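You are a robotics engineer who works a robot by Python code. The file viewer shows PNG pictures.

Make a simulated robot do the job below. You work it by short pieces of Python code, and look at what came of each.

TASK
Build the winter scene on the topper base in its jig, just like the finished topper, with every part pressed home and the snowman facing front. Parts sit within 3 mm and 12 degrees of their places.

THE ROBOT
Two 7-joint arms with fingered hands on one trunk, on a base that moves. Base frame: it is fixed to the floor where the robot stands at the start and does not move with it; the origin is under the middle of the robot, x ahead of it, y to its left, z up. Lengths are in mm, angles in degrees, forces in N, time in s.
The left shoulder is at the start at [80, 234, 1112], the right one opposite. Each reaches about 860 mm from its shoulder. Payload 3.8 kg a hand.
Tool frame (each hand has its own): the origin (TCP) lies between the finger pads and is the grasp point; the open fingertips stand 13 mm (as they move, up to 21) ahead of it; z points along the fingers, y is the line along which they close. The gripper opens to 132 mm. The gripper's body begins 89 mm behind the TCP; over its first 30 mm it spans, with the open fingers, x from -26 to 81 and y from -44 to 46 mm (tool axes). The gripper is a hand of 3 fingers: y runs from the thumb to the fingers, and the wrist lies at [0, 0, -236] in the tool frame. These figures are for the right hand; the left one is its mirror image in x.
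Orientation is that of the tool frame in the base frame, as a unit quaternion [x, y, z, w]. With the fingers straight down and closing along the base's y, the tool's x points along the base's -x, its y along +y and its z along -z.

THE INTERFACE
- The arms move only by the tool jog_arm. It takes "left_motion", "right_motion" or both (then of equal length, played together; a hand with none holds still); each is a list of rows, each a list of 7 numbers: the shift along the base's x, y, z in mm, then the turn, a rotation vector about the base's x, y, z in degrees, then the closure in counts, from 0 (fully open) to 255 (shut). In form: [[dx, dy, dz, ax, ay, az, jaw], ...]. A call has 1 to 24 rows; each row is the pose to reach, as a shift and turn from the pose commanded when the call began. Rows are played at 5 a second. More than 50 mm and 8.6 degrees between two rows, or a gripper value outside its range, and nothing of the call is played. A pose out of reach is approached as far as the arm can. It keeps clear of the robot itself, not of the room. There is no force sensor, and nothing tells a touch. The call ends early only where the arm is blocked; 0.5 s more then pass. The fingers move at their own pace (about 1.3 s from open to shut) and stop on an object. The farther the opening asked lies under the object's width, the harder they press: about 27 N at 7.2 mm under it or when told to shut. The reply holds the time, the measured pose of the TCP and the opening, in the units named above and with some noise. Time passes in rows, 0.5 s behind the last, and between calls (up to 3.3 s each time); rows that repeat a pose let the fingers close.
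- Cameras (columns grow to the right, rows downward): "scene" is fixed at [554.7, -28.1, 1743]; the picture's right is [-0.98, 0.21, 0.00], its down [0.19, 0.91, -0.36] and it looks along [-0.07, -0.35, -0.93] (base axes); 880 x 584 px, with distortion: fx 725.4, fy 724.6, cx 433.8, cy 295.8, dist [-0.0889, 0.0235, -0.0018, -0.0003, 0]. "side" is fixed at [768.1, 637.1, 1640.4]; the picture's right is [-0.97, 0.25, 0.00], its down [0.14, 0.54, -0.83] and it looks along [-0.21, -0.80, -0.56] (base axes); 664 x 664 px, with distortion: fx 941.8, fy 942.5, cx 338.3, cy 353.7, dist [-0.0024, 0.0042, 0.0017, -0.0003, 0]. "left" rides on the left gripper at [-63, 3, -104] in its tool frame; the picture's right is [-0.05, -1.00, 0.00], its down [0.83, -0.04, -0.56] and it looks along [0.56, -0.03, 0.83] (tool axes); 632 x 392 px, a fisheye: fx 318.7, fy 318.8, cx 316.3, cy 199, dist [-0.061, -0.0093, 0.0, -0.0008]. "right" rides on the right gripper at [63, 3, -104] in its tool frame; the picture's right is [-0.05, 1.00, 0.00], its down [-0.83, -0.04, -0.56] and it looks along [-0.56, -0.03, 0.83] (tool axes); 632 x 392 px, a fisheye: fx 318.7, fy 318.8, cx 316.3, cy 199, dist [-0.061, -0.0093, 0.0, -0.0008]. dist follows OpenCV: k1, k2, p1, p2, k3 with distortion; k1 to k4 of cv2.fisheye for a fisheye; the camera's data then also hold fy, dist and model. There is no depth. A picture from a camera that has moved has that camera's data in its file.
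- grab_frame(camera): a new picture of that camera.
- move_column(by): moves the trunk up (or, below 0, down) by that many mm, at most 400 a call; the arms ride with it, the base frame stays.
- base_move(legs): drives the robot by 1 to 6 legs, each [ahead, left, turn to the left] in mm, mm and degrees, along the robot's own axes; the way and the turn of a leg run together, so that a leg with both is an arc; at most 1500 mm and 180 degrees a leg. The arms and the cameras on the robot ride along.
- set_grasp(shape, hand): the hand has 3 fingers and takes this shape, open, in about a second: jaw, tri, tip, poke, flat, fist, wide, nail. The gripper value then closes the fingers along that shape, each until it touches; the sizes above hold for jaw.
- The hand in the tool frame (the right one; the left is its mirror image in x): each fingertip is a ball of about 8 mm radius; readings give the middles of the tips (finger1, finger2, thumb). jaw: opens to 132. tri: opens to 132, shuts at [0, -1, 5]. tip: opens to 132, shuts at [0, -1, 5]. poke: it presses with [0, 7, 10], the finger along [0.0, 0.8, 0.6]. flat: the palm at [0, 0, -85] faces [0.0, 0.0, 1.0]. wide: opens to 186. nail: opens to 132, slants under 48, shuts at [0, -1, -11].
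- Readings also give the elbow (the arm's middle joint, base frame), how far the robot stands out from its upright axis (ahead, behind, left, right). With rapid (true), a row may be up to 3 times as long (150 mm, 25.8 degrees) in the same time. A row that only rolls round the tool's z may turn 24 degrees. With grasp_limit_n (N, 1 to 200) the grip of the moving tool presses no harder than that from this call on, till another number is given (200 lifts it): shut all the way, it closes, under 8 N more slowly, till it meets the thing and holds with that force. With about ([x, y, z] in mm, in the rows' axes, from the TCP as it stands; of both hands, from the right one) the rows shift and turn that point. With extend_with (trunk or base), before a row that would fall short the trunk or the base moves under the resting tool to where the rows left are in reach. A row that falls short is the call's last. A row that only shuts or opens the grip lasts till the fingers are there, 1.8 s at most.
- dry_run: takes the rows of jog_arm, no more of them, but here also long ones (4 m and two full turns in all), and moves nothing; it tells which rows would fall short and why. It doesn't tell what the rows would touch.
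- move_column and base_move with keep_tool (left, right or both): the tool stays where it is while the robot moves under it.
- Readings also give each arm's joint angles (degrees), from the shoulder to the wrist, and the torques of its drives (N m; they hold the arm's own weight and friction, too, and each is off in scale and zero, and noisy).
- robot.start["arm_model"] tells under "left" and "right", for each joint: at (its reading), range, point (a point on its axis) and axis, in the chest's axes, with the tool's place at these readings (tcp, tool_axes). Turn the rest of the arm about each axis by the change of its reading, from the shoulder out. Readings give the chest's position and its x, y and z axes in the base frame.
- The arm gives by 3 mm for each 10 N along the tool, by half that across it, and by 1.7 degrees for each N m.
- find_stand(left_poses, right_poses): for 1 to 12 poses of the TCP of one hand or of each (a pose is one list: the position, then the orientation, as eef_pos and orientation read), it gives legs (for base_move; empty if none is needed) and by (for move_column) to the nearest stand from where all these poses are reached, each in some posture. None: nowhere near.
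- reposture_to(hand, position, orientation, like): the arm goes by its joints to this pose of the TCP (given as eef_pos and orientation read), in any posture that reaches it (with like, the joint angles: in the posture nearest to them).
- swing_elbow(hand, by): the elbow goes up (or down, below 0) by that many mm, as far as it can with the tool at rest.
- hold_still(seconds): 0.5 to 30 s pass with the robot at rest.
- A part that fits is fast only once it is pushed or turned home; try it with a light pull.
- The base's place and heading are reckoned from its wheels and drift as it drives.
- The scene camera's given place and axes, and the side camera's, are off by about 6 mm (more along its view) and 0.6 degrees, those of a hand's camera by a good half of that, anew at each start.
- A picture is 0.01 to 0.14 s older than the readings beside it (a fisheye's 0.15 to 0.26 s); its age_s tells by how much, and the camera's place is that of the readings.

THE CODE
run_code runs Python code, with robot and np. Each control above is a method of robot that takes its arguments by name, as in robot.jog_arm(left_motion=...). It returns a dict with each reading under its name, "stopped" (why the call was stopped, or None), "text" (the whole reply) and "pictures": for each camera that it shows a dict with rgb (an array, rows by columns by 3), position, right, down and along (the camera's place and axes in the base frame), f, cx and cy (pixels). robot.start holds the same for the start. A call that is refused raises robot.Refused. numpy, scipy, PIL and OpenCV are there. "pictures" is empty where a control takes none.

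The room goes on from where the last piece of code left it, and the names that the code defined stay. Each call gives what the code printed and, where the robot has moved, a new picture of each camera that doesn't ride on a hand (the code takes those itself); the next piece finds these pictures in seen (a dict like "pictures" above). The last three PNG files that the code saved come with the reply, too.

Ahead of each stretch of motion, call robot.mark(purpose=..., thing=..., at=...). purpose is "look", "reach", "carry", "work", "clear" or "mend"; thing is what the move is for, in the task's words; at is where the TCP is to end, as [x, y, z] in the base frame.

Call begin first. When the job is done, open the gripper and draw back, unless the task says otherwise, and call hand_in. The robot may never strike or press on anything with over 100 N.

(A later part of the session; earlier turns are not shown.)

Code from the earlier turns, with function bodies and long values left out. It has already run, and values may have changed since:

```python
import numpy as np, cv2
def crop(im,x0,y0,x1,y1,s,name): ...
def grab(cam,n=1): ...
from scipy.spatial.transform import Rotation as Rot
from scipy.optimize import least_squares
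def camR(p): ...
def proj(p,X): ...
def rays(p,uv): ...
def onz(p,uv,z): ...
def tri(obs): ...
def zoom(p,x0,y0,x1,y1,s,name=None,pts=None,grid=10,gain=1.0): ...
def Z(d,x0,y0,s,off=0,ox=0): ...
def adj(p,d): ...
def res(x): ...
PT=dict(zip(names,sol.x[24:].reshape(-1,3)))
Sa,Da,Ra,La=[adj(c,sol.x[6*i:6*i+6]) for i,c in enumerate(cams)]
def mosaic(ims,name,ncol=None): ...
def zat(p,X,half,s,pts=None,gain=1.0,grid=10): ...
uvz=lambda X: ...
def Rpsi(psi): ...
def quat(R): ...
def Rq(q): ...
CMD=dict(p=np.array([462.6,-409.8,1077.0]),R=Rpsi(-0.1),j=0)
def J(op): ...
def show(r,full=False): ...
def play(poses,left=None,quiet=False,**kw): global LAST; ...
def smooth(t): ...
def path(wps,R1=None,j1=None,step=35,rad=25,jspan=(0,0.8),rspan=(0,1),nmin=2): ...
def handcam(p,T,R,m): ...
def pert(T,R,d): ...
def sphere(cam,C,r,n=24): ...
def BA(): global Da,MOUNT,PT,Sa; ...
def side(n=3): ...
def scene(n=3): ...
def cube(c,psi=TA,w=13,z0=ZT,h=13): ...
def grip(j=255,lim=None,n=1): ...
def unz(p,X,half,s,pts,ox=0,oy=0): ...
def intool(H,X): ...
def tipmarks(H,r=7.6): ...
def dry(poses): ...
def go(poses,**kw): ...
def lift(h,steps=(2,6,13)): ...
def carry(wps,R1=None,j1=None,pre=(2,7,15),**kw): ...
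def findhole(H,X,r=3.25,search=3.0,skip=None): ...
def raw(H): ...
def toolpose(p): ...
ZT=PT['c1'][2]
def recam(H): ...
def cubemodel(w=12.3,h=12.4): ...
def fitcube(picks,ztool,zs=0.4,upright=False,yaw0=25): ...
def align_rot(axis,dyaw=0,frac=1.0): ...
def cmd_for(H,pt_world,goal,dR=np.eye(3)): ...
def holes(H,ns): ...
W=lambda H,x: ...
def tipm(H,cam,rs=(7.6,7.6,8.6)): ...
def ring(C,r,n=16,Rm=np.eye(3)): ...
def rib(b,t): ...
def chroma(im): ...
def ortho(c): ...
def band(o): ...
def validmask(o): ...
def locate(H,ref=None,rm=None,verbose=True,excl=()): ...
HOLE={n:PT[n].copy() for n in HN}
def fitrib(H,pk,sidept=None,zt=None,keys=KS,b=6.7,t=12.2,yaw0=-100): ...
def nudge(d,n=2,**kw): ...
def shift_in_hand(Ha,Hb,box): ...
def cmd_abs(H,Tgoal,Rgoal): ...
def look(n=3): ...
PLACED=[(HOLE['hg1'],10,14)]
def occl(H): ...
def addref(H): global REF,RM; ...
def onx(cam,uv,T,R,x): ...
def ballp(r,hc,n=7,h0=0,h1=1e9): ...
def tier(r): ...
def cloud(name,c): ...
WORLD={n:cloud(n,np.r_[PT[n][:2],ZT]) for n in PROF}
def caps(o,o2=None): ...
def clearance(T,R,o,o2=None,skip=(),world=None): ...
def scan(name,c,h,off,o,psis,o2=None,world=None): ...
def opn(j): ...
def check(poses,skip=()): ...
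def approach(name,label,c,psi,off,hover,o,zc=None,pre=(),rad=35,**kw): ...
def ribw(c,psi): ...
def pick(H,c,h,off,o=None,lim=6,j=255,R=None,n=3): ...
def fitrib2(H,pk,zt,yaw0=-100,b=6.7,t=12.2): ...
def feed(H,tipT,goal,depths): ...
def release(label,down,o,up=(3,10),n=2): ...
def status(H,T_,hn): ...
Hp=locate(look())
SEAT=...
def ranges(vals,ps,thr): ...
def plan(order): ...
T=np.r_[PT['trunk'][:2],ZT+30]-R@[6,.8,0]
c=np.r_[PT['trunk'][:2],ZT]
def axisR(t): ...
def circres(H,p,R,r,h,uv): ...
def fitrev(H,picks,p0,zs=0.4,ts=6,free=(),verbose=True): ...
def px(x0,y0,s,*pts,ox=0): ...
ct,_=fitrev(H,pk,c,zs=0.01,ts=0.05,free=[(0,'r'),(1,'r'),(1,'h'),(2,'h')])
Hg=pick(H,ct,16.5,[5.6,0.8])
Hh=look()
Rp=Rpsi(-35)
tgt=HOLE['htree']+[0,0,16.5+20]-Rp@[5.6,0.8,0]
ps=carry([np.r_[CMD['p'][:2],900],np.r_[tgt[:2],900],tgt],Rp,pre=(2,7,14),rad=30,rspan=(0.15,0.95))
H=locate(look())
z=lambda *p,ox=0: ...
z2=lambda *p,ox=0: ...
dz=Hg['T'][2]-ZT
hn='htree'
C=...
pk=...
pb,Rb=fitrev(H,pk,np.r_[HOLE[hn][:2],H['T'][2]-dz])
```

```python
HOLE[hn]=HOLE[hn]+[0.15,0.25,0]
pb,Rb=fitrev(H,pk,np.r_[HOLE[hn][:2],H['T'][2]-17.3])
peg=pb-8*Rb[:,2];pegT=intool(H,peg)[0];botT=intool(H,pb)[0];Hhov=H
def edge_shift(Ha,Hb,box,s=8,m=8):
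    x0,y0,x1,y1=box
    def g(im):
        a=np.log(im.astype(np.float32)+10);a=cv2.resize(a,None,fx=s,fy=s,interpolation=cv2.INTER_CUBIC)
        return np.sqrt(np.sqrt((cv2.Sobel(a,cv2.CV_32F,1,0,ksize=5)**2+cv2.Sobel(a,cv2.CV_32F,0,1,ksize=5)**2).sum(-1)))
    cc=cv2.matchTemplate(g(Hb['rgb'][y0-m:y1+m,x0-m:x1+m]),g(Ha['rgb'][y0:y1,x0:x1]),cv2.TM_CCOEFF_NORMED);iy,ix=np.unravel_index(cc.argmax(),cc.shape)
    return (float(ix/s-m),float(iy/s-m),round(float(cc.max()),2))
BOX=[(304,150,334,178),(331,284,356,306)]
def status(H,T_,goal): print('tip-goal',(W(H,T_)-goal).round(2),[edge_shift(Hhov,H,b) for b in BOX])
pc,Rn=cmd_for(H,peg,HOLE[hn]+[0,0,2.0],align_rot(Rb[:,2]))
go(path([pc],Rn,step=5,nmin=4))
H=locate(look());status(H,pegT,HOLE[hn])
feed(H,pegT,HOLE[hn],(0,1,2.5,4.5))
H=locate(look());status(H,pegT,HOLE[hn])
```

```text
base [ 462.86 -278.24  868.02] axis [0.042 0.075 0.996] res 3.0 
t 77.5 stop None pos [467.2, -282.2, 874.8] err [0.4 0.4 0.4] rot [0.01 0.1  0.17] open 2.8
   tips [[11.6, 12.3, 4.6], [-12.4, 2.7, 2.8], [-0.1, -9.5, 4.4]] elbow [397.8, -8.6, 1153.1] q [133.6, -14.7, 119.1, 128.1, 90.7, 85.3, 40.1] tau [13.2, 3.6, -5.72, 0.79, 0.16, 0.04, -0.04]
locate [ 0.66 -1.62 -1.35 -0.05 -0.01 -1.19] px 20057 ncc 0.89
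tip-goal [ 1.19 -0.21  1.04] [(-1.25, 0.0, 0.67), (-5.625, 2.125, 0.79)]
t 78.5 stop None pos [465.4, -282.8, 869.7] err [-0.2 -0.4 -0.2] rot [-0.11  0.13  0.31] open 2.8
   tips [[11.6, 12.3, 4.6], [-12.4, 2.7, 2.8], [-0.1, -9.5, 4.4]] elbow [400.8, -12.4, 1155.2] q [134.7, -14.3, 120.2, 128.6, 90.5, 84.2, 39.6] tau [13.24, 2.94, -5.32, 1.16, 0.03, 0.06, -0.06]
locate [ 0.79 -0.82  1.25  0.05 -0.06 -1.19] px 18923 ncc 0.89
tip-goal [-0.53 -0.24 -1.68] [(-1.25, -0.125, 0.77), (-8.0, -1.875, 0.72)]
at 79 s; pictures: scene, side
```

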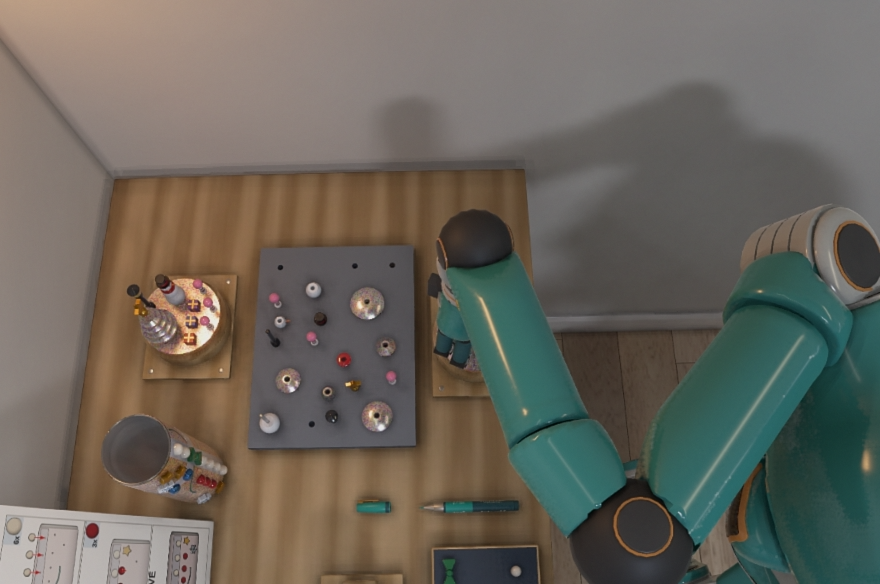

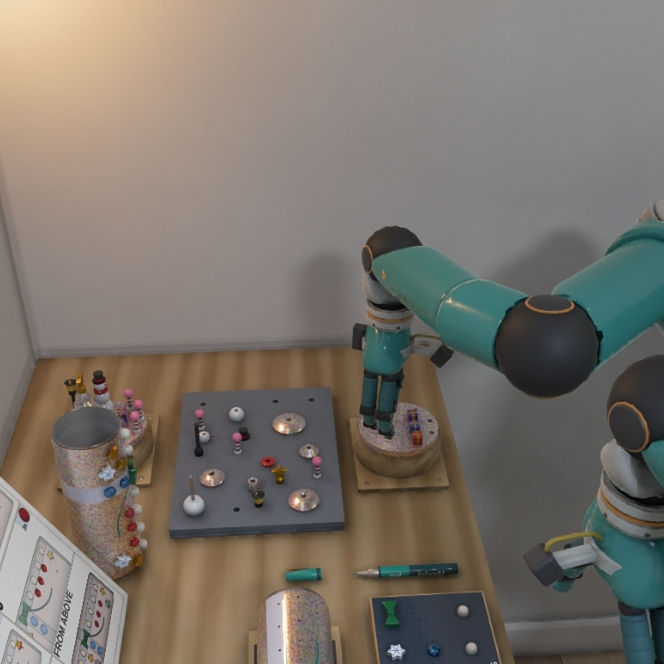

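```python
mosaic([zoom(c_,285,110,360,320,4.5,gain=1.6,grid=20,pts=proj(c_,np.vstack([ring(HOLE[hn],3.3,8),HOLE[hn]+[0,0,78.5+6]]))) for c_ in (Hhov,H)]+[zoom(H,285,125,350,195,9,gain=1.8)],'a.png')
```

```text
at 79 s; pictures: a.png
```

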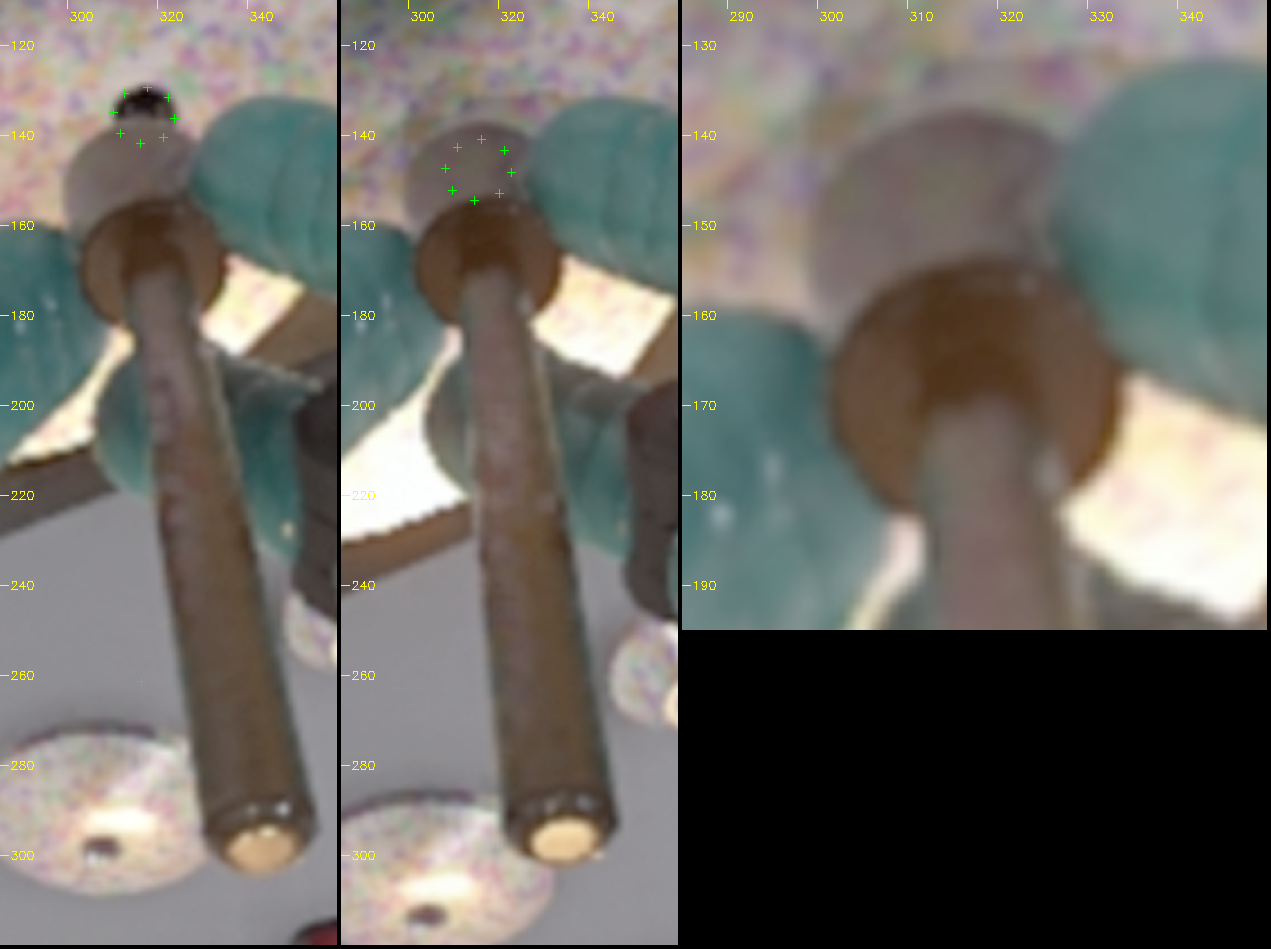

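```python
z=lambda *p:px(285,125,9,*p,ox=682)
pk=[[7.1,0,z((808,250),(835,165),(890,120),(960,108),(1030,122),(1060,142))],[6.45,16.6,z((828,395),(1124,395),(985,257),(880,295),(1085,305))],[0,78.5,px(285,110,4.5,(222,841))]]
pb,Rb=fitrev(H,pk,np.r_[HOLE[hn][:2],H['T'][2]-17.3])
peg=pb-8*Rb[:,2];pegT=intool(H,peg)[0];botT=intool(H,pb)[0];Hhov=H;print((peg-HOLE[hn]).round(2))
BOX=[(302,150,334,178),(321,283,347,304)]
feed(H,pegT,HOLE[hn],(1,2.5,3.5))
H=locate(look());status(H,pegT,HOLE[hn])
```

```text
base [ 462.57 -277.8   853.65] axis [-0.022 -0.014  1.   ] res 2.4 
[-0.46  0.05 -2.42]
t 79.4 stop None pos [465.7, -282.8, 865.2] err [-0.4 -0.4 -1.2] rot [-0.07  0.24  0.31] open 2.8
   tips [[11.6, 12.3, 4.6], [-12.4, 2.7, 2.8], [-0.1, -9.5, 4.4]] elbow [400.6, -10.7, 1154.8] q [134.3, -14.3, 120.4, 128.4, 91.1, 84.0, 39.6] tau [13.71, 2.75, -5.68, 1.33, 0.14, 0.04, -0.13]
locate [ 0.83 -0.84  1.65  0.03 -0.02 -1.18] px 18262 ncc 0.89
tip-goal [ 0.33 -0.13 -6.07] [(0.0, 0.0, 0.73), (2.875, 3.875, 0.85)]
at 79 s; pictures: scene, side
```

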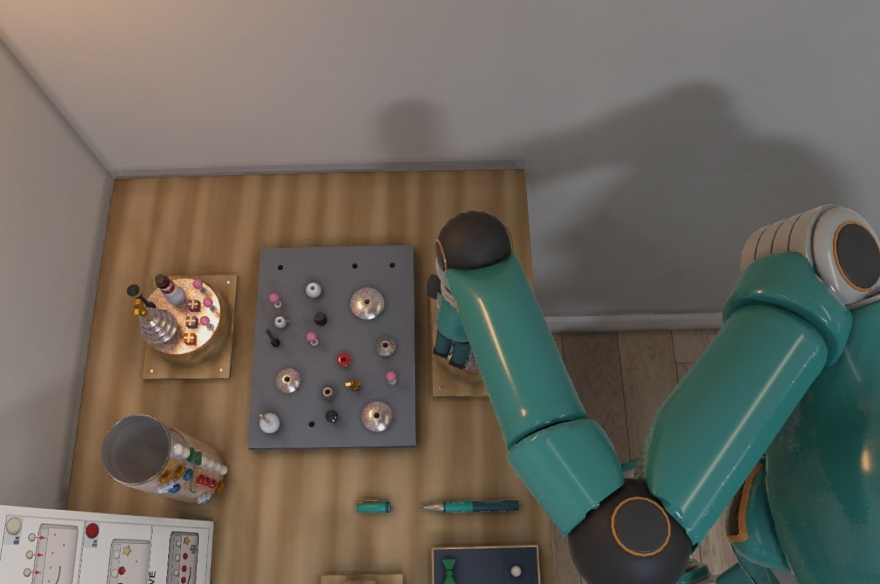

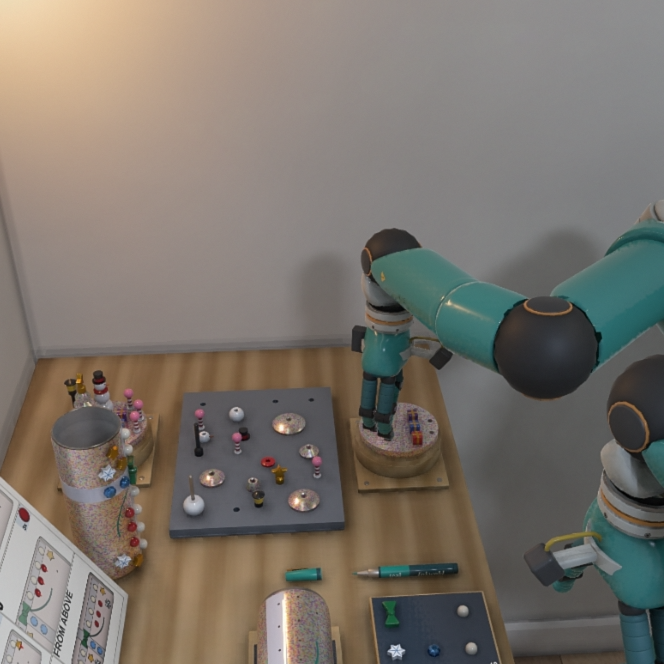

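```python
def press_pull(label,depth,back,goal,n=3,tip=None):
    global H,Hp
    tip=botT if tip is None else tip
    robot.mark(purpose="work",thing=label,at=(CMD['p']-[0,0,depth-3.5]).round(1).tolist())
    nudge([0,0,-depth],n)
    Hp=locate(look());status(Hp,tip,goal)
    nudge([0,0,back],3)
    H=locate(look());status(H,tip,goal)
press_pull('tree trunk',5.8,6.3,HOLE[hn])
mosaic([zoom(c_,285,110,360,320,3.5,gain=1.6,grid=20,pts=proj(c_,np.vstack([ring(HOLE[hn],7.1,12),HOLE[hn]+[0,0,78.5]]))) for c_ in (Hp,H)],'a.png')
```

```text
t 80.2 stop None pos [466.7, -282.7, 864.0] err [ 0.6 -0.3  3.4] rot [-0.11  0.13  0.31] open 3.1
   tips [[11.6, 12.3, 4.6], [-12.4, 2.7, 2.8], [-0.1, -9.5, 4.4]] elbow [401.6, -8.3, 1151.8] q [134.0, -14.4, 120.6, 128.4, 91.6, 83.9, 39.6] tau [11.38, 2.33, -3.28, 1.23, 0.24, -0.18, -0.09]
locate [ 0.55 -0.54 -1.07  0.09 -0.04 -1.13] px 17776 ncc 0.88
tip-goal [ 0.33 -0.08 -1.52] [(1.0, 0.875, 0.7), (7.875, 5.25, 0.8)]
t 81.2 stop None pos [465.2, -282.3, 867.4] err [-0.9  0.1  0.5] rot [-0.07  0.24  0.31] open 2.6
   tips [[12.0, 13.2, 6.2], [-12.4, 2.7, 2.8], [-0.1, -9.5, 4.4]] elbow [398.3, -9.0, 1154.6] q [134.3, -14.6, 120.4, 128.6, 91.1, 84.2, 39.7] tau [14.18, 3.5, -6.36, 0.89, -0.03, 0.14, -0.05]
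locate [ 1.55 -1.47 -2.14  0.08  0.09 -1.53] px 17923 ncc 0.88
tip-goal [ 0.11  0.1  -0.63] [(0.875, 0.25, 0.77), (6.0, 2.25, 0.81)]
at 81 s; pictures: scene, side, a.png
```

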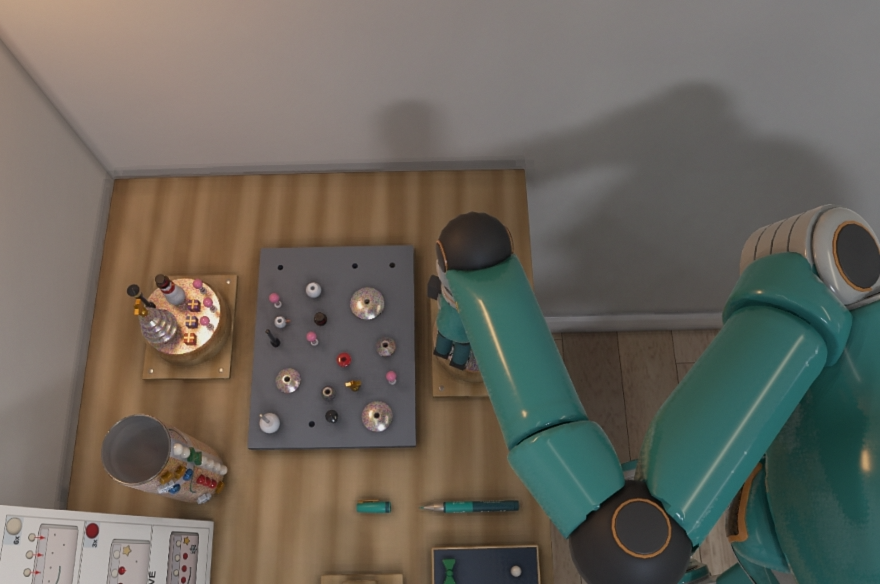

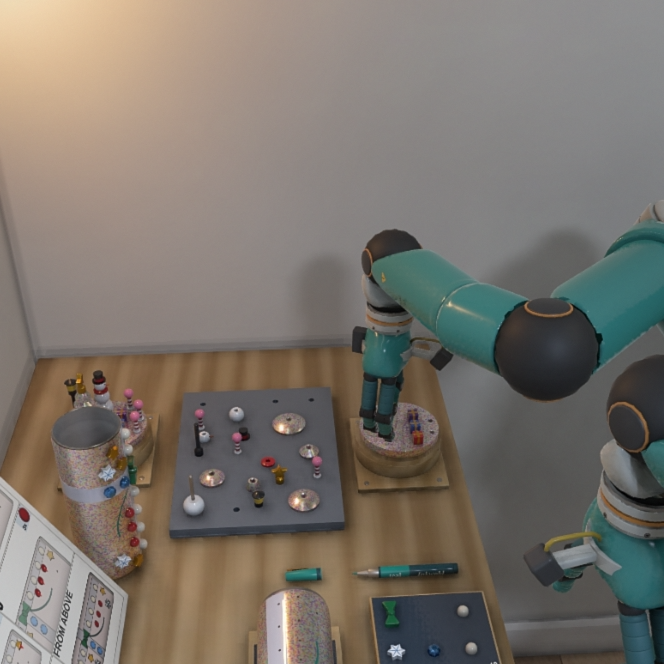

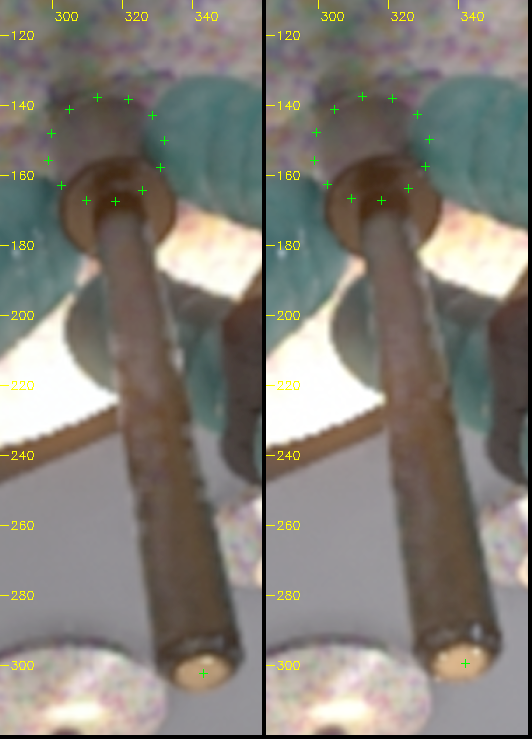

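```python
WORLD['trunk']=cloud('trunk',HOLE['htree']);PLACED+=[(HOLE['htree'],8,18),(HOLE['htree'],4,80)]
for k,dh in(('T1',16.5),('T2',28.5),('T3',40.5),('T4',52.5),('T5',64.5),('star',76)): SEAT[k]=('htree',dh)
plan(['sball','post','lA','lB','lC','lhead','mid','scarf','head','hat','T1'])
for n in('hl1','hl2','hl3'):
    for psi in(-35,30,135):
        print(n,psi,dry([(HOLE[n]+[0,0,31.5]-Rpsi(psi)@[6,.8,0],Rpsi(psi),200)])[:150])
```

```text
sball 
  pick -135:23 -120:28 -105:31 -90:29 -75:22 -60:17 -45:13 -30:12 -15:13 0:17 15:22 30:28 45:30 60:26 75:24 90:19 105:15 120:12 135:12 150:15 165:12 180:12 
  place -90:2 -75:8 120:2 180:6
post 
  pick 15:7 30:10 45:9 60:3 90:3 
  place -135:2 -60:2 -45:7 -30:11 -15:5
lA 
  pick -135:16 -120:19 -105:18 -90:17 -75:14 -60:12 -45:10 -30:9 -15:8 0:9 15:10 30:8 45:8 60:8 75:8 90:8 105:10 120:12 135:9 150:8 165:8 180:8 
  place -135:5 -120:2 0:2 15:4 30:6 45:4 120:6 135:6 150:6 165:7 180:9
lB 
  pick -135:8 -120:9 -105:10 -90:13 -75:11 -60:8 -45:7 -30:7 -15:9 0:13 15:17 30:21 45:22 60:21 75:18 90:15 105:12 120:10 135:9 150:9 165:11 180:8 
  place -45:5 -30:3 45:2 60:2 75:6 90:6 105:6 120:8 135:8 150:4
lC 
  pick -135:15 -120:12 -105:10 -90:12 -75:9 -60:7 -45:7 -30:9 -15:13 0:14 15:15 30:16 45:14 60:11 75:10 90:12 105:16 120:17 135:17 150:18 165:20 180:21 
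  place 15:3 30:6 45:6 60:5 90:3
lhead 
  pick -75:4 -45:3 15:3 30:8 45:13 60:11 75:12 90:10 
  place -135:9 -120:9 -105:5 -90:4 -75:8 -60:13 -45:18 -30:13 -15:5 75:2 90:4 105:7 120:4 165:4
mid 
  pick -135:12 -120:18 -105:21 -90:17 -75:14 -60:10 -45:6 0:4 45:3 60:8 75:12 90:16 105:20 120:19 135:15 150:10 165:4 
  place -135:5 15:8 30:6 45:2 180:8
scarf 
  pick -120:9 -105:16 -90:13 -75:9 -60:5 75:5 90:11 105:13 120:11 135:10 150:6 
  place -135:2 15:8 30:15 45:12 60:5 135:3 180:10
head 
  pick -135:18 -120:13 -105:12 -90:14 -75:19 -60:26 -45:32 -30:30 -15:27 0:28 15:25 30:24 45:16 60:10 75:7 90:10 105:5 120:5 135:11 150:16 165:20 180:21 
  place -135:8 15:2 30:10 45:7 120:3 165:7 180:16
hat 
  pick -135:20 -120:17 -105:15 -90:15 -75:17 -60:21 -45:26 -30:31 -15:36 0:33 15:30 30:26 45:22 60:17 75:14 90:14 105:14 120:12 135:11 150:12 165:14 180:18 
  place -135:9 -120:5 -105:3 -90:2 -75:5 -60:2 15:3 30:8 45:7 60:3 105:4 120:8 135:7 150:8 165:12 180:19
T1 
  pick -135:20 -120:29 -105:38 -90:46 -75:39 -60:31 -45:24 -30:16 -15:10 0:8 15:10 30:8 45:12 60:19 75:27 90:35 105:43 120:43 135:34 150:25 165:17 180:11 
  place -120:2 -105:6 -90:5 -75:5 -60:6 60:5 75:4 90:4 105:4
hl1 -35 every row is in reach
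hl1 30 every row is in reach
hl1 135 every row is in reach
hl2 -35 every row is in reach
hl2 30 every row is in reach
hl2 135 every row is in reach
hl3 -35 every row is in reach
hl3 30 every row is in reach
hl3 135 every row is in reach
at 81 s; pictures: scene, side
```

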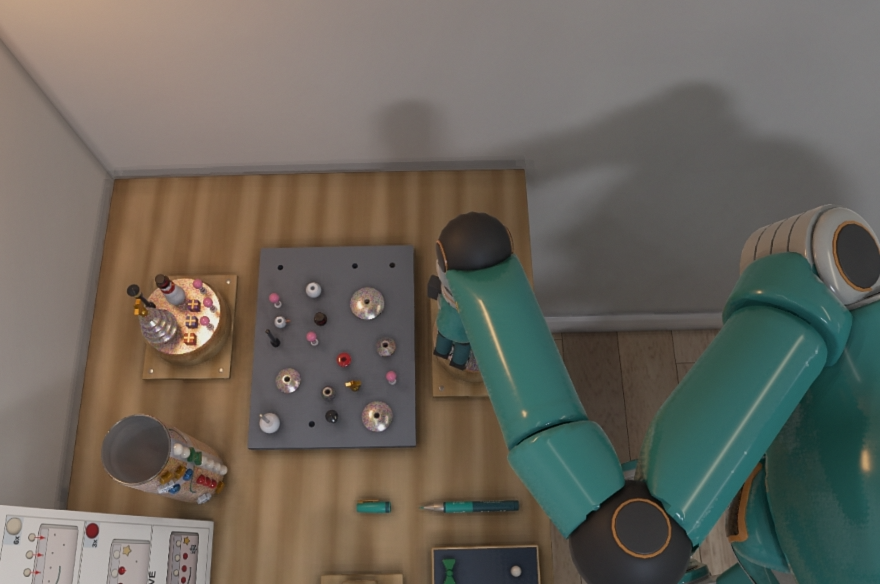

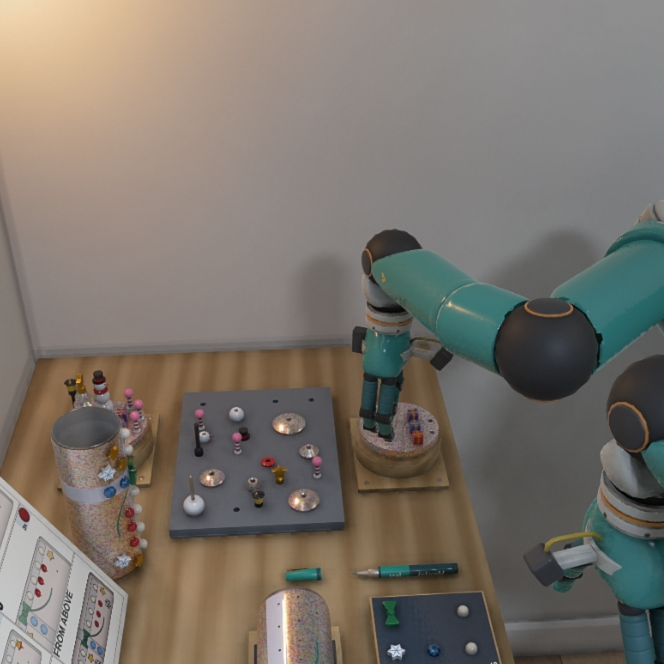

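```python
tt,e=tri([(Sa,np.array([137,449.])),(Da,np.array([87,427.]))]);print('tumbler top',tt,e)
WORLD['tumbler']=np.vstack([ring(np.r_[tt[:2],z_],50,40) for z_ in np.arange(810,tt[2]+1,10)])
def clearance(T,R,o,o2=None,skip=(),world=None):
    best=(99,None);C=caps(o,o2)
    for n,P in (world or WORLD).items():
        if n in skip or np.hypot(*(P[0,:2]-T[:2]))>(230 if n=='tumbler' else 130): continue
        Q=(P-T)@R
        for a,b,r in C:
            ab=b-a;t=np.clip((Q-a)@ab/max(ab@ab,1e-9),0,1);d=np.linalg.norm(Q-a-t[:,None]*ab,axis=1).min()-r
            if d<best[0]:best=(round(float(d),1),n)
    return best
release('tree trunk',2.7,22,up=(4,12))
R=Rpsi(-75);T=np.r_[PT['sball'][:2],ZT+36]-R@[0,2.2,0]
ps=carry([CMD['p']+[45,-28,28],np.r_[T[:2]-[25,0],908],np.r_[T[:2],890],T],R,J(36),pre=(),rad=25,rspan=(0.25,0.8),jspan=(0.1,0.6));print(check(ps),len(ps))
assert check(ps)[0]>2
robot.mark(purpose="reach",thing="snowman's bottom ball",at=(T-[0,0,19]).round(1).tolist())
go(ps);H=look()
c=np.r_[PT['sball'][:2],ZT]
zoom(H,260,100,370,230,5,'a.png',gain=1.0,pts=proj(H,np.vstack([sphere(H,c+[0,0,12.3],13,12),c+[0,0,59]])),grid=20)
```

```text
tumbler top [ 829.92493303 -192.71424736 1004.46200268] [array([-0.2, -0. ]), array([0.2, 0.1])]
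(3.4, 'tumbler') 14
t 86.4 stop None pos [721.3, -235.0, 849.5] err [-1.5  0.7 -1.1] rot [-0.16 -0.02  0.11] open 36.4
   tips [[11.6, 25.9, 4.7], [-12.6, 25.8, 5.2], [0.5, -27.1, 4.4]] elbow [454.8, -104.9, 1113.6] q [119.2, 1.2, 112.4, 55.2, 86.5, 84.9, 133.6] tau [19.7, 4.85, -5.45, 0.5, 0.09, -0.15, -0.04]
at 86 s; pictures: scene, side, a.png
```

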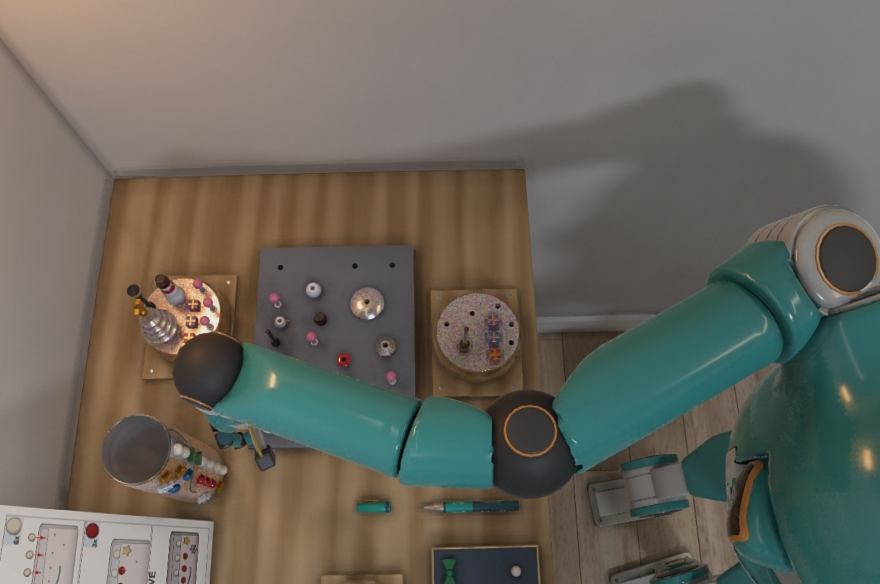

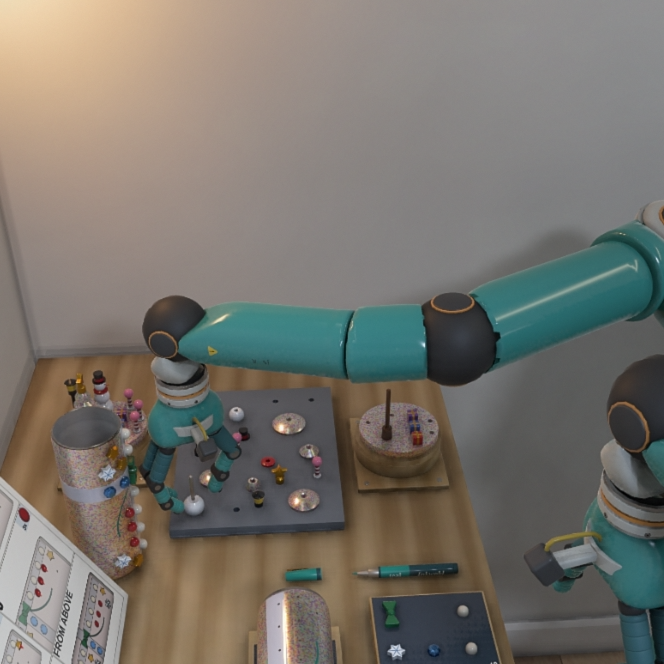

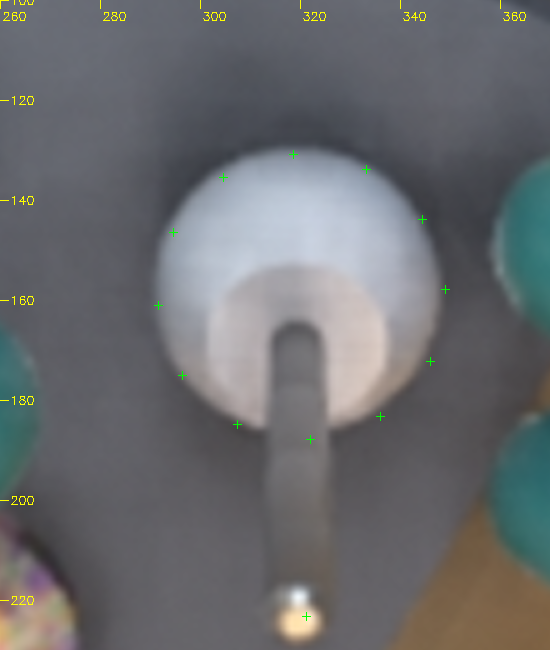

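```python
_cr=circres
def circres(H,p,R,r,h,uv):
    if r<0:
        d=p+R[:,2]*h-H['position'];L=np.linalg.norm(d)
        return (np.arccos(np.clip(rays(H,uv)@d/L,-1,1))-np.arcsin(-r/L))*H['f']
    return _cr(H,p,R,r,h,uv)
z=lambda *p:px(260,100,5,*p)
pk=[[-13,12.3,z((154,290),(441,290),(297,147),(196,188),(399,188),(205,398),(392,398))],[8,23,z((207,345),(388,345),(297,264))],[0,59,z((298,622))]]
ct,_=fitrev(H,pk,c,zs=0.01,ts=0.05,free=[(0,'r'),(1,'r'),(1,'h'),(2,'h')])
Hg=pick(H,ct,17.2,[0,2.4],n=4);Hh=look()
WORLD.pop('sball')
Rp=Rpsi(-75);hn='hsnow';tgt=HOLE[hn]+[0,0,17.2+36]-Rp@[0,2.4,0]
robot.mark(purpose="carry",thing="snowman's bottom ball",at=(tgt-[0,0,36]).round(1).tolist())
ps=carry([np.r_[CMD['p'][:2]-[3,0],872],np.r_[CMD['p'][:2]-[60,20],905],np.r_[tgt[:2]+[60,-25],908],np.r_[tgt[:2],908],tgt],Rp,pre=(2,7,14),rad=30);print(check(ps))
assert check(ps)[0]>2
go(ps)
H=locate(look())
mosaic([zoom(c_,270,100,365,275,5,gain=1.2,pts=proj(c_,ring(HOLE[hn],3.1,8)) if c_ is H else None) for c_ in (Hg,H)]+[zat(side(),HOLE[hn]+[0,0,55],36,7,gain=1.3)],'a.png',3)
```

```text
base [ 724.42 -234.52  814.6 ] axis [-0. -0.  1.] res 1.0 [(np.float64(-12.93), 12.3), (np.float64(7.63), np.float64(23.06)), (0, np.float64(60.5))]
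t 88.8 stop None pos [722.4, -235.2, 832.4] err [-0.7  0.3  0.6] rot [-0.16 -0.02  0.11] open 17.9
   tips [[11.6, 16.5, 4.9], [-12.0, 17.2, 5.2], [-0.5, -17.4, 3.8]] elbow [452.3, -107.5, 1101.1] q [117.6, 1.0, 112.8, 54.6, 87.2, 83.4, 133.8] tau [19.61, 4.42, -4.92, 1.0, 0.07, 0.0, -0.15]
(7.9, 'tumbler')
t 92.9 stop None pos [440.0, -320.4, 900.2] err [ 0.8  0.7 -1.1] rot [-0.07 -0.09  0.11] open 17.2
   tips [[11.6, 16.0, 5.3], [-11.9, 17.3, 5.7], [-0.5, -17.4, 3.8]] elbow [407.9, -22.0, 1162.9] q [133.6, -11.7, 113.7, 130.4, 84.2, 84.1, 75.2] tau [13.03, 2.78, -5.74, 0.68, -0.08, 0.01, 0.03]
locate [-1.87 -1.12  0.07 -0.04 -0.06 -1.35] px 24430 ncc 0.89
at 93 s; pictures: scene, side, a.png
```

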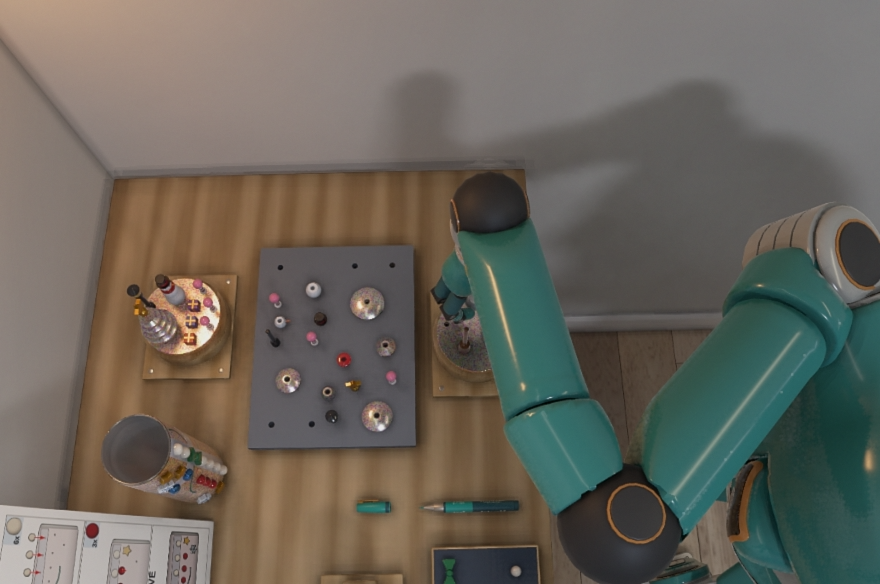

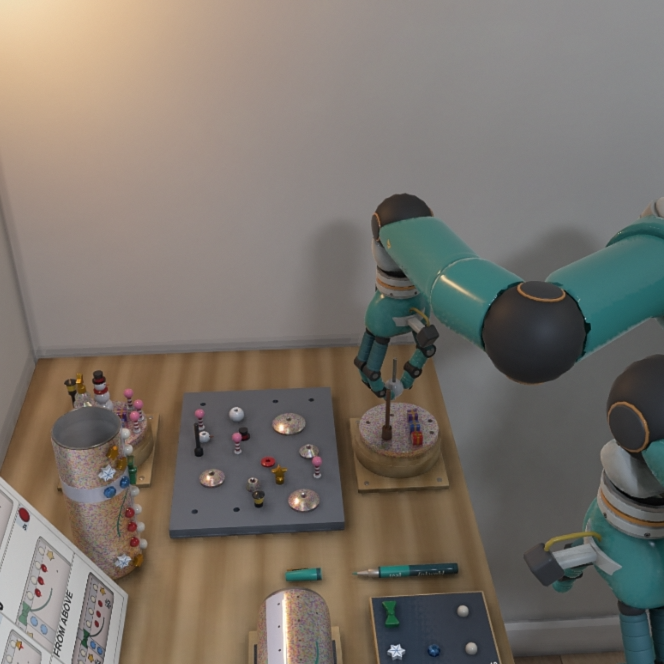

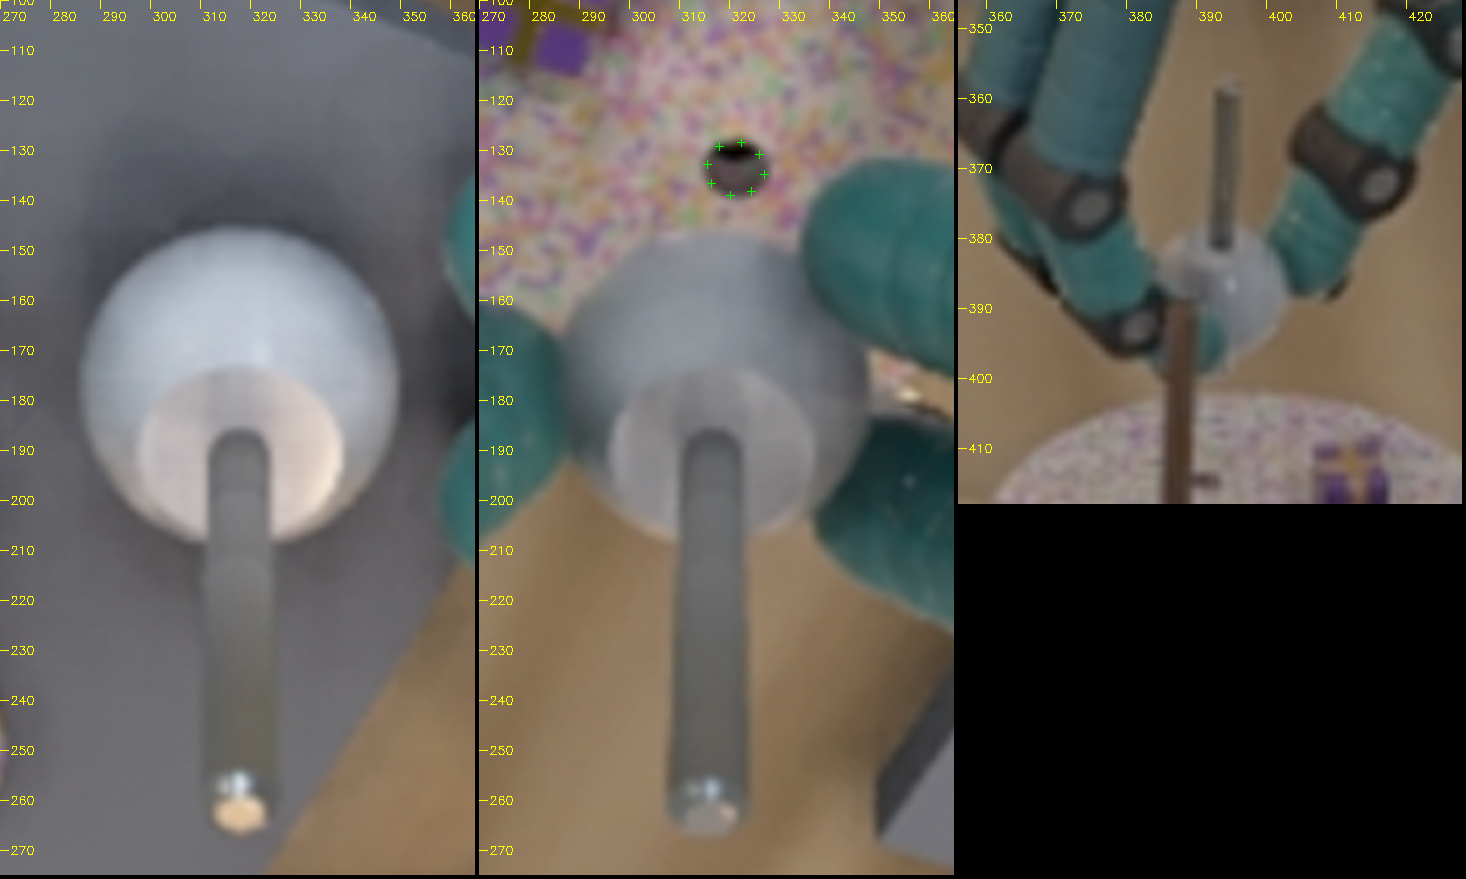

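```python
z=lambda *p,ox=0:px(270,100,5,*p,ox=ox)
pk=[[-12.95,12.3,z((81,385),(400,385),(240,226))],[7.7,23,z((136,455),(344,455),(240,366))],[0,60.3,z((240,813))]]
fitrev(Hg,pk,ct,zs=0.01,ts=0.05,free=[(0,'r'),(1,'r'),(1,'h'),(2,'h')]);print(Hg['T'][2]-ZT)
pk=[[-12.95,12.3,z((871,385),(712,229),(600,274),(808,515),ox=479)],[7.8,23,z((608,455),(816,455),(712,367),ox=479)],[0,60.3,z((711,816),ox=479)]]
pb,Rb=fitrev(H,pk,np.r_[HOLE[hn][:2],H['T'][2]-17.5])
C,uv,q=findhole(H,HOLE[hn],r=3.3,search=1.0);print(C-HOLE[hn],q);HOLE[hn]=(C+HOLE[hn])/2
peg=pb-8*Rb[:,2];pegT=intool(H,peg)[0];botT=intool(H,pb)[0];Hhov=H
BOX=[(294,168,340,200),(305,248,328,270)]
pc,Rn=cmd_for(H,peg,HOLE[hn]+[0,0,2.5],align_rot(Rb[:,2]))
ps=path([pc],Rn,step=9,nmin=4);print(check(ps));go(ps)
H=locate(look());status(H,pegT,HOLE[hn])
feed(H,pegT,HOLE[hn],(0,1.5,3,5))
H=locate(look());status(H,pegT,HOLE[hn])
```

```text
base [ 724.32 -233.9   814.6 ] axis [-0. -0.  1.] res 0.2 [(np.float64(-12.73), 12.3), (np.float64(7.72), np.float64(23.07)), (0, np.float64(60.1))]
17.064160551629016
base [ 439.19 -321.08  882.82] axis [0.003 0.    1.   ] res 1.0 
[0.1 0.1 0. ] 0.22652249
(10.8, 'purple')
t 94.0 stop None pos [440.7, -320.4, 876.9] err [-0.9  0.  -0.1] rot [-0.09  0.09  0.11] open 17.2
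   tips [[11.6, 16.0, 5.3], [-11.9, 17.3, 5.7], [-0.5, -17.4, 3.8]] elbow [411.0, -24.5, 1149.9] q [130.9, -12.3, 115.8, 130.0, 88.1, 83.1, 75.2] tau [13.36, 3.61, -6.12, 1.18, 0.09, -0.08, -0.13]
locate [ 0.05 -0.69  0.09  0.    0.04 -1.38] px 20645 ncc 0.88
tip-goal [ 0.81 -0.22  3.22] [(0.0, 0.0, 0.93), (0.0, 0.125, 0.94)]
t 95.1 stop None pos [439.3, -320.7, 871.8] err [-1.5 -0.5 -0.2] rot [-0.11  0.25  0.11] open 17.2
   tips [[11.6, 16.0, 5.3], [-11.9, 17.3, 5.7], [-0.5, -17.4, 3.8]] elbow [409.7, -23.5, 1146.6] q [130.4, -12.5, 116.2, 130.3, 89.0, 82.8, 74.9] tau [13.04, 2.48, -5.52, 1.3, 0.04, -0.07, -0.11]
locate [ 0.81 -0.77  0.34 -0.05  0.05 -1.41] px 19381 ncc 0.87
tip-goal [-0.15 -0.28 -1.51] [(0.0, 0.0, 0.93), (0.0, 0.125, 0.95)]
at 95 s; pictures: scene, side
```

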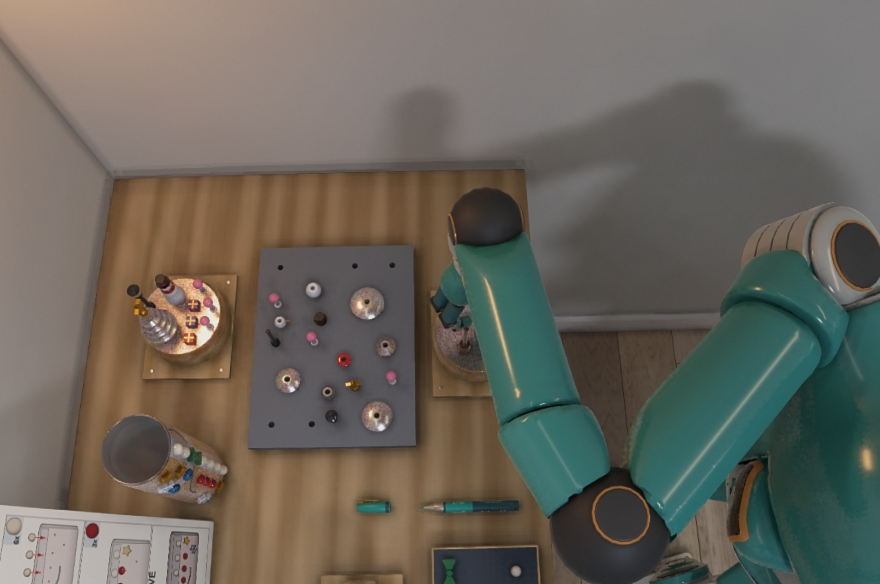

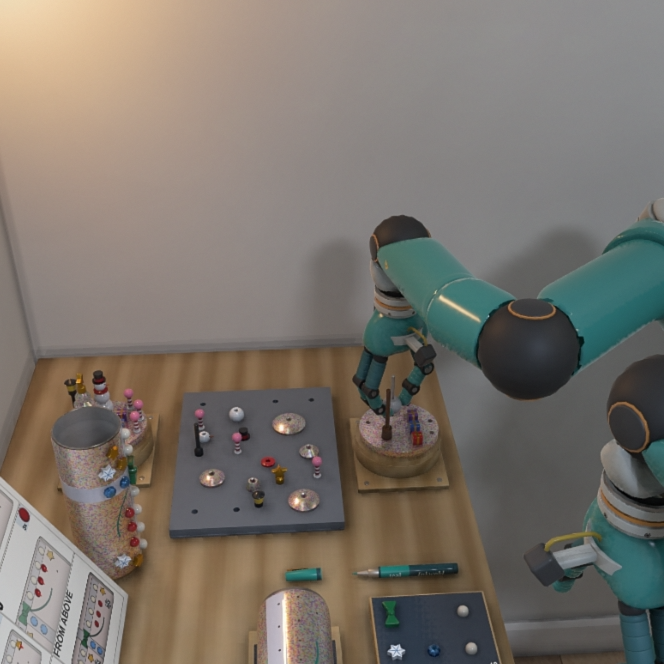

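```python
feed(H,pegT,HOLE[hn],(1.5,3))
H=locate(look());status(H,pegT,HOLE[hn])
gap=(W(H,botT)-HOLE[hn])[2];print(gap)
if gap<4.5 and max(abs(v) for v in edge_shift(Hhov,H,BOX[0])[:2])<1:
    press_pull("snowman's bottom ball",gap+3.7,6.3,HOLE[hn],n=4)
    mosaic([zoom(c_,270,120,365,275,3.5,gain=1.3,grid=20,pts=proj(c_,np.vstack([sphere(c_,HOLE[hn]+[0,0,12.3],12.9,12),HOLE[hn]+[0,0,60.3]]))) for c_ in (Hp,H)],'a.png')
```

```text
t 95.7 stop None pos [440.9, -320.5, 869.2] err [-0.1 -0.6  0.2] rot [-0.11  0.25  0.11] open 17.2
   tips [[11.6, 16.0, 5.3], [-11.9, 17.3, 5.7], [-0.5, -17.4, 3.8]] elbow [409.3, -24.9, 1143.5] q [130.1, -12.5, 116.4, 130.2, 89.4, 82.7, 74.9] tau [13.38, 2.6, -5.5, 1.09, 0.09, -0.11, -0.1]
locate [-0.47 -0.84  0.81  0.01  0.02 -1.38] px 18971 ncc 0.87
tip-goal [ 0.02 -0.32 -3.5 ] [(0.0, 0.0, 0.93), (0.0, 0.125, 0.95)]
4.504323763813318
at 96 s; pictures: scene, side
```

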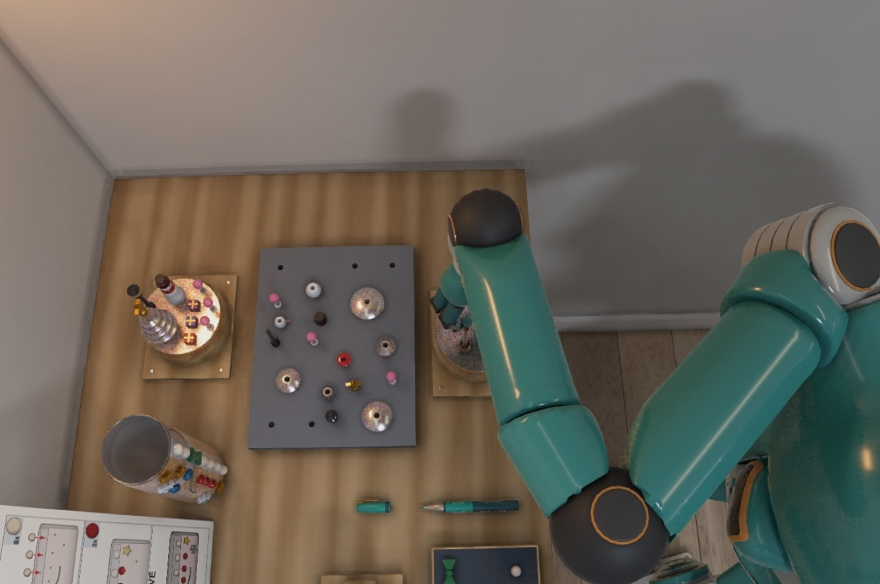

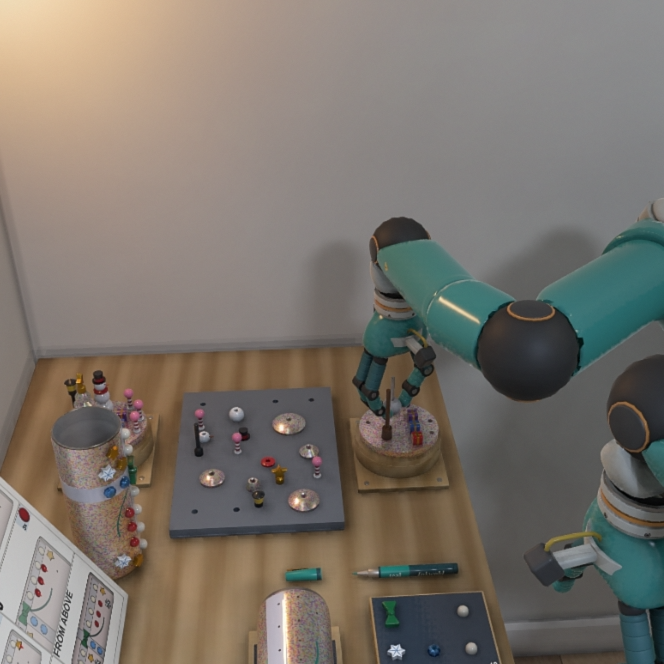

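```python
press_pull("snowman's bottom ball",7.8,6.3,HOLE[hn],n=4)
mosaic([zoom(c_,270,120,365,275,3.5,gain=1.3,grid=20,pts=proj(c_,np.vstack([sphere(c_,HOLE[hn]+[0,0,12.3],12.9,12),HOLE[hn]+[0,0,60.3]]))) for c_ in (Hp,H)],'a.png')
```

```text
t 96.8 stop None pos [440.4, -319.8, 865.8] err [-0.6  0.1  4.6] rot [-0.16 -0.    0.21] open 17.2
   tips [[11.6, 16.0, 5.3], [-12.2, 16.9, 4.7], [-0.5, -17.4, 3.8]] elbow [408.7, -24.8, 1138.5] q [129.5, -12.7, 116.8, 130.2, 90.4, 82.5, 74.8] tau [10.95, 2.44, -3.49, 1.0, 0.28, -0.1, -0.11]
locate [-0.14 -0.86 -0.63 -0.07  0.01 -1.41] px 17436 ncc 0.86
tip-goal [-0.12 -0.06 -1.64] [(0.0, 0.875, 0.87), (0.0, 1.875, 0.9)]
t 97.8 stop None pos [439.7, -322.2, 866.8] err [-1.3 -2.3 -0.7] rot [-0.18  0.16  0.11] open 16.9
   tips [[12.5, 17.3, 4.9], [-11.7, 16.6, 5.6], [-0.5, -17.4, 3.8]] elbow [412.3, -23.9, 1139.5] q [129.7, -12.5, 116.6, 130.3, 90.0, 82.7, 74.7] tau [13.1, 3.51, -5.95, 1.17, -0.02, -0.19, -0.12]
locate [ 0.13  0.9  -1.06  0.03  0.05 -1.27] px 17725 ncc 0.86
tip-goal [-0.18 -0.03 -0.64] [(0.0, -0.125, 0.9), (0.0, -0.875, 0.86)]
at 98 s; pictures: scene, side, a.png
```

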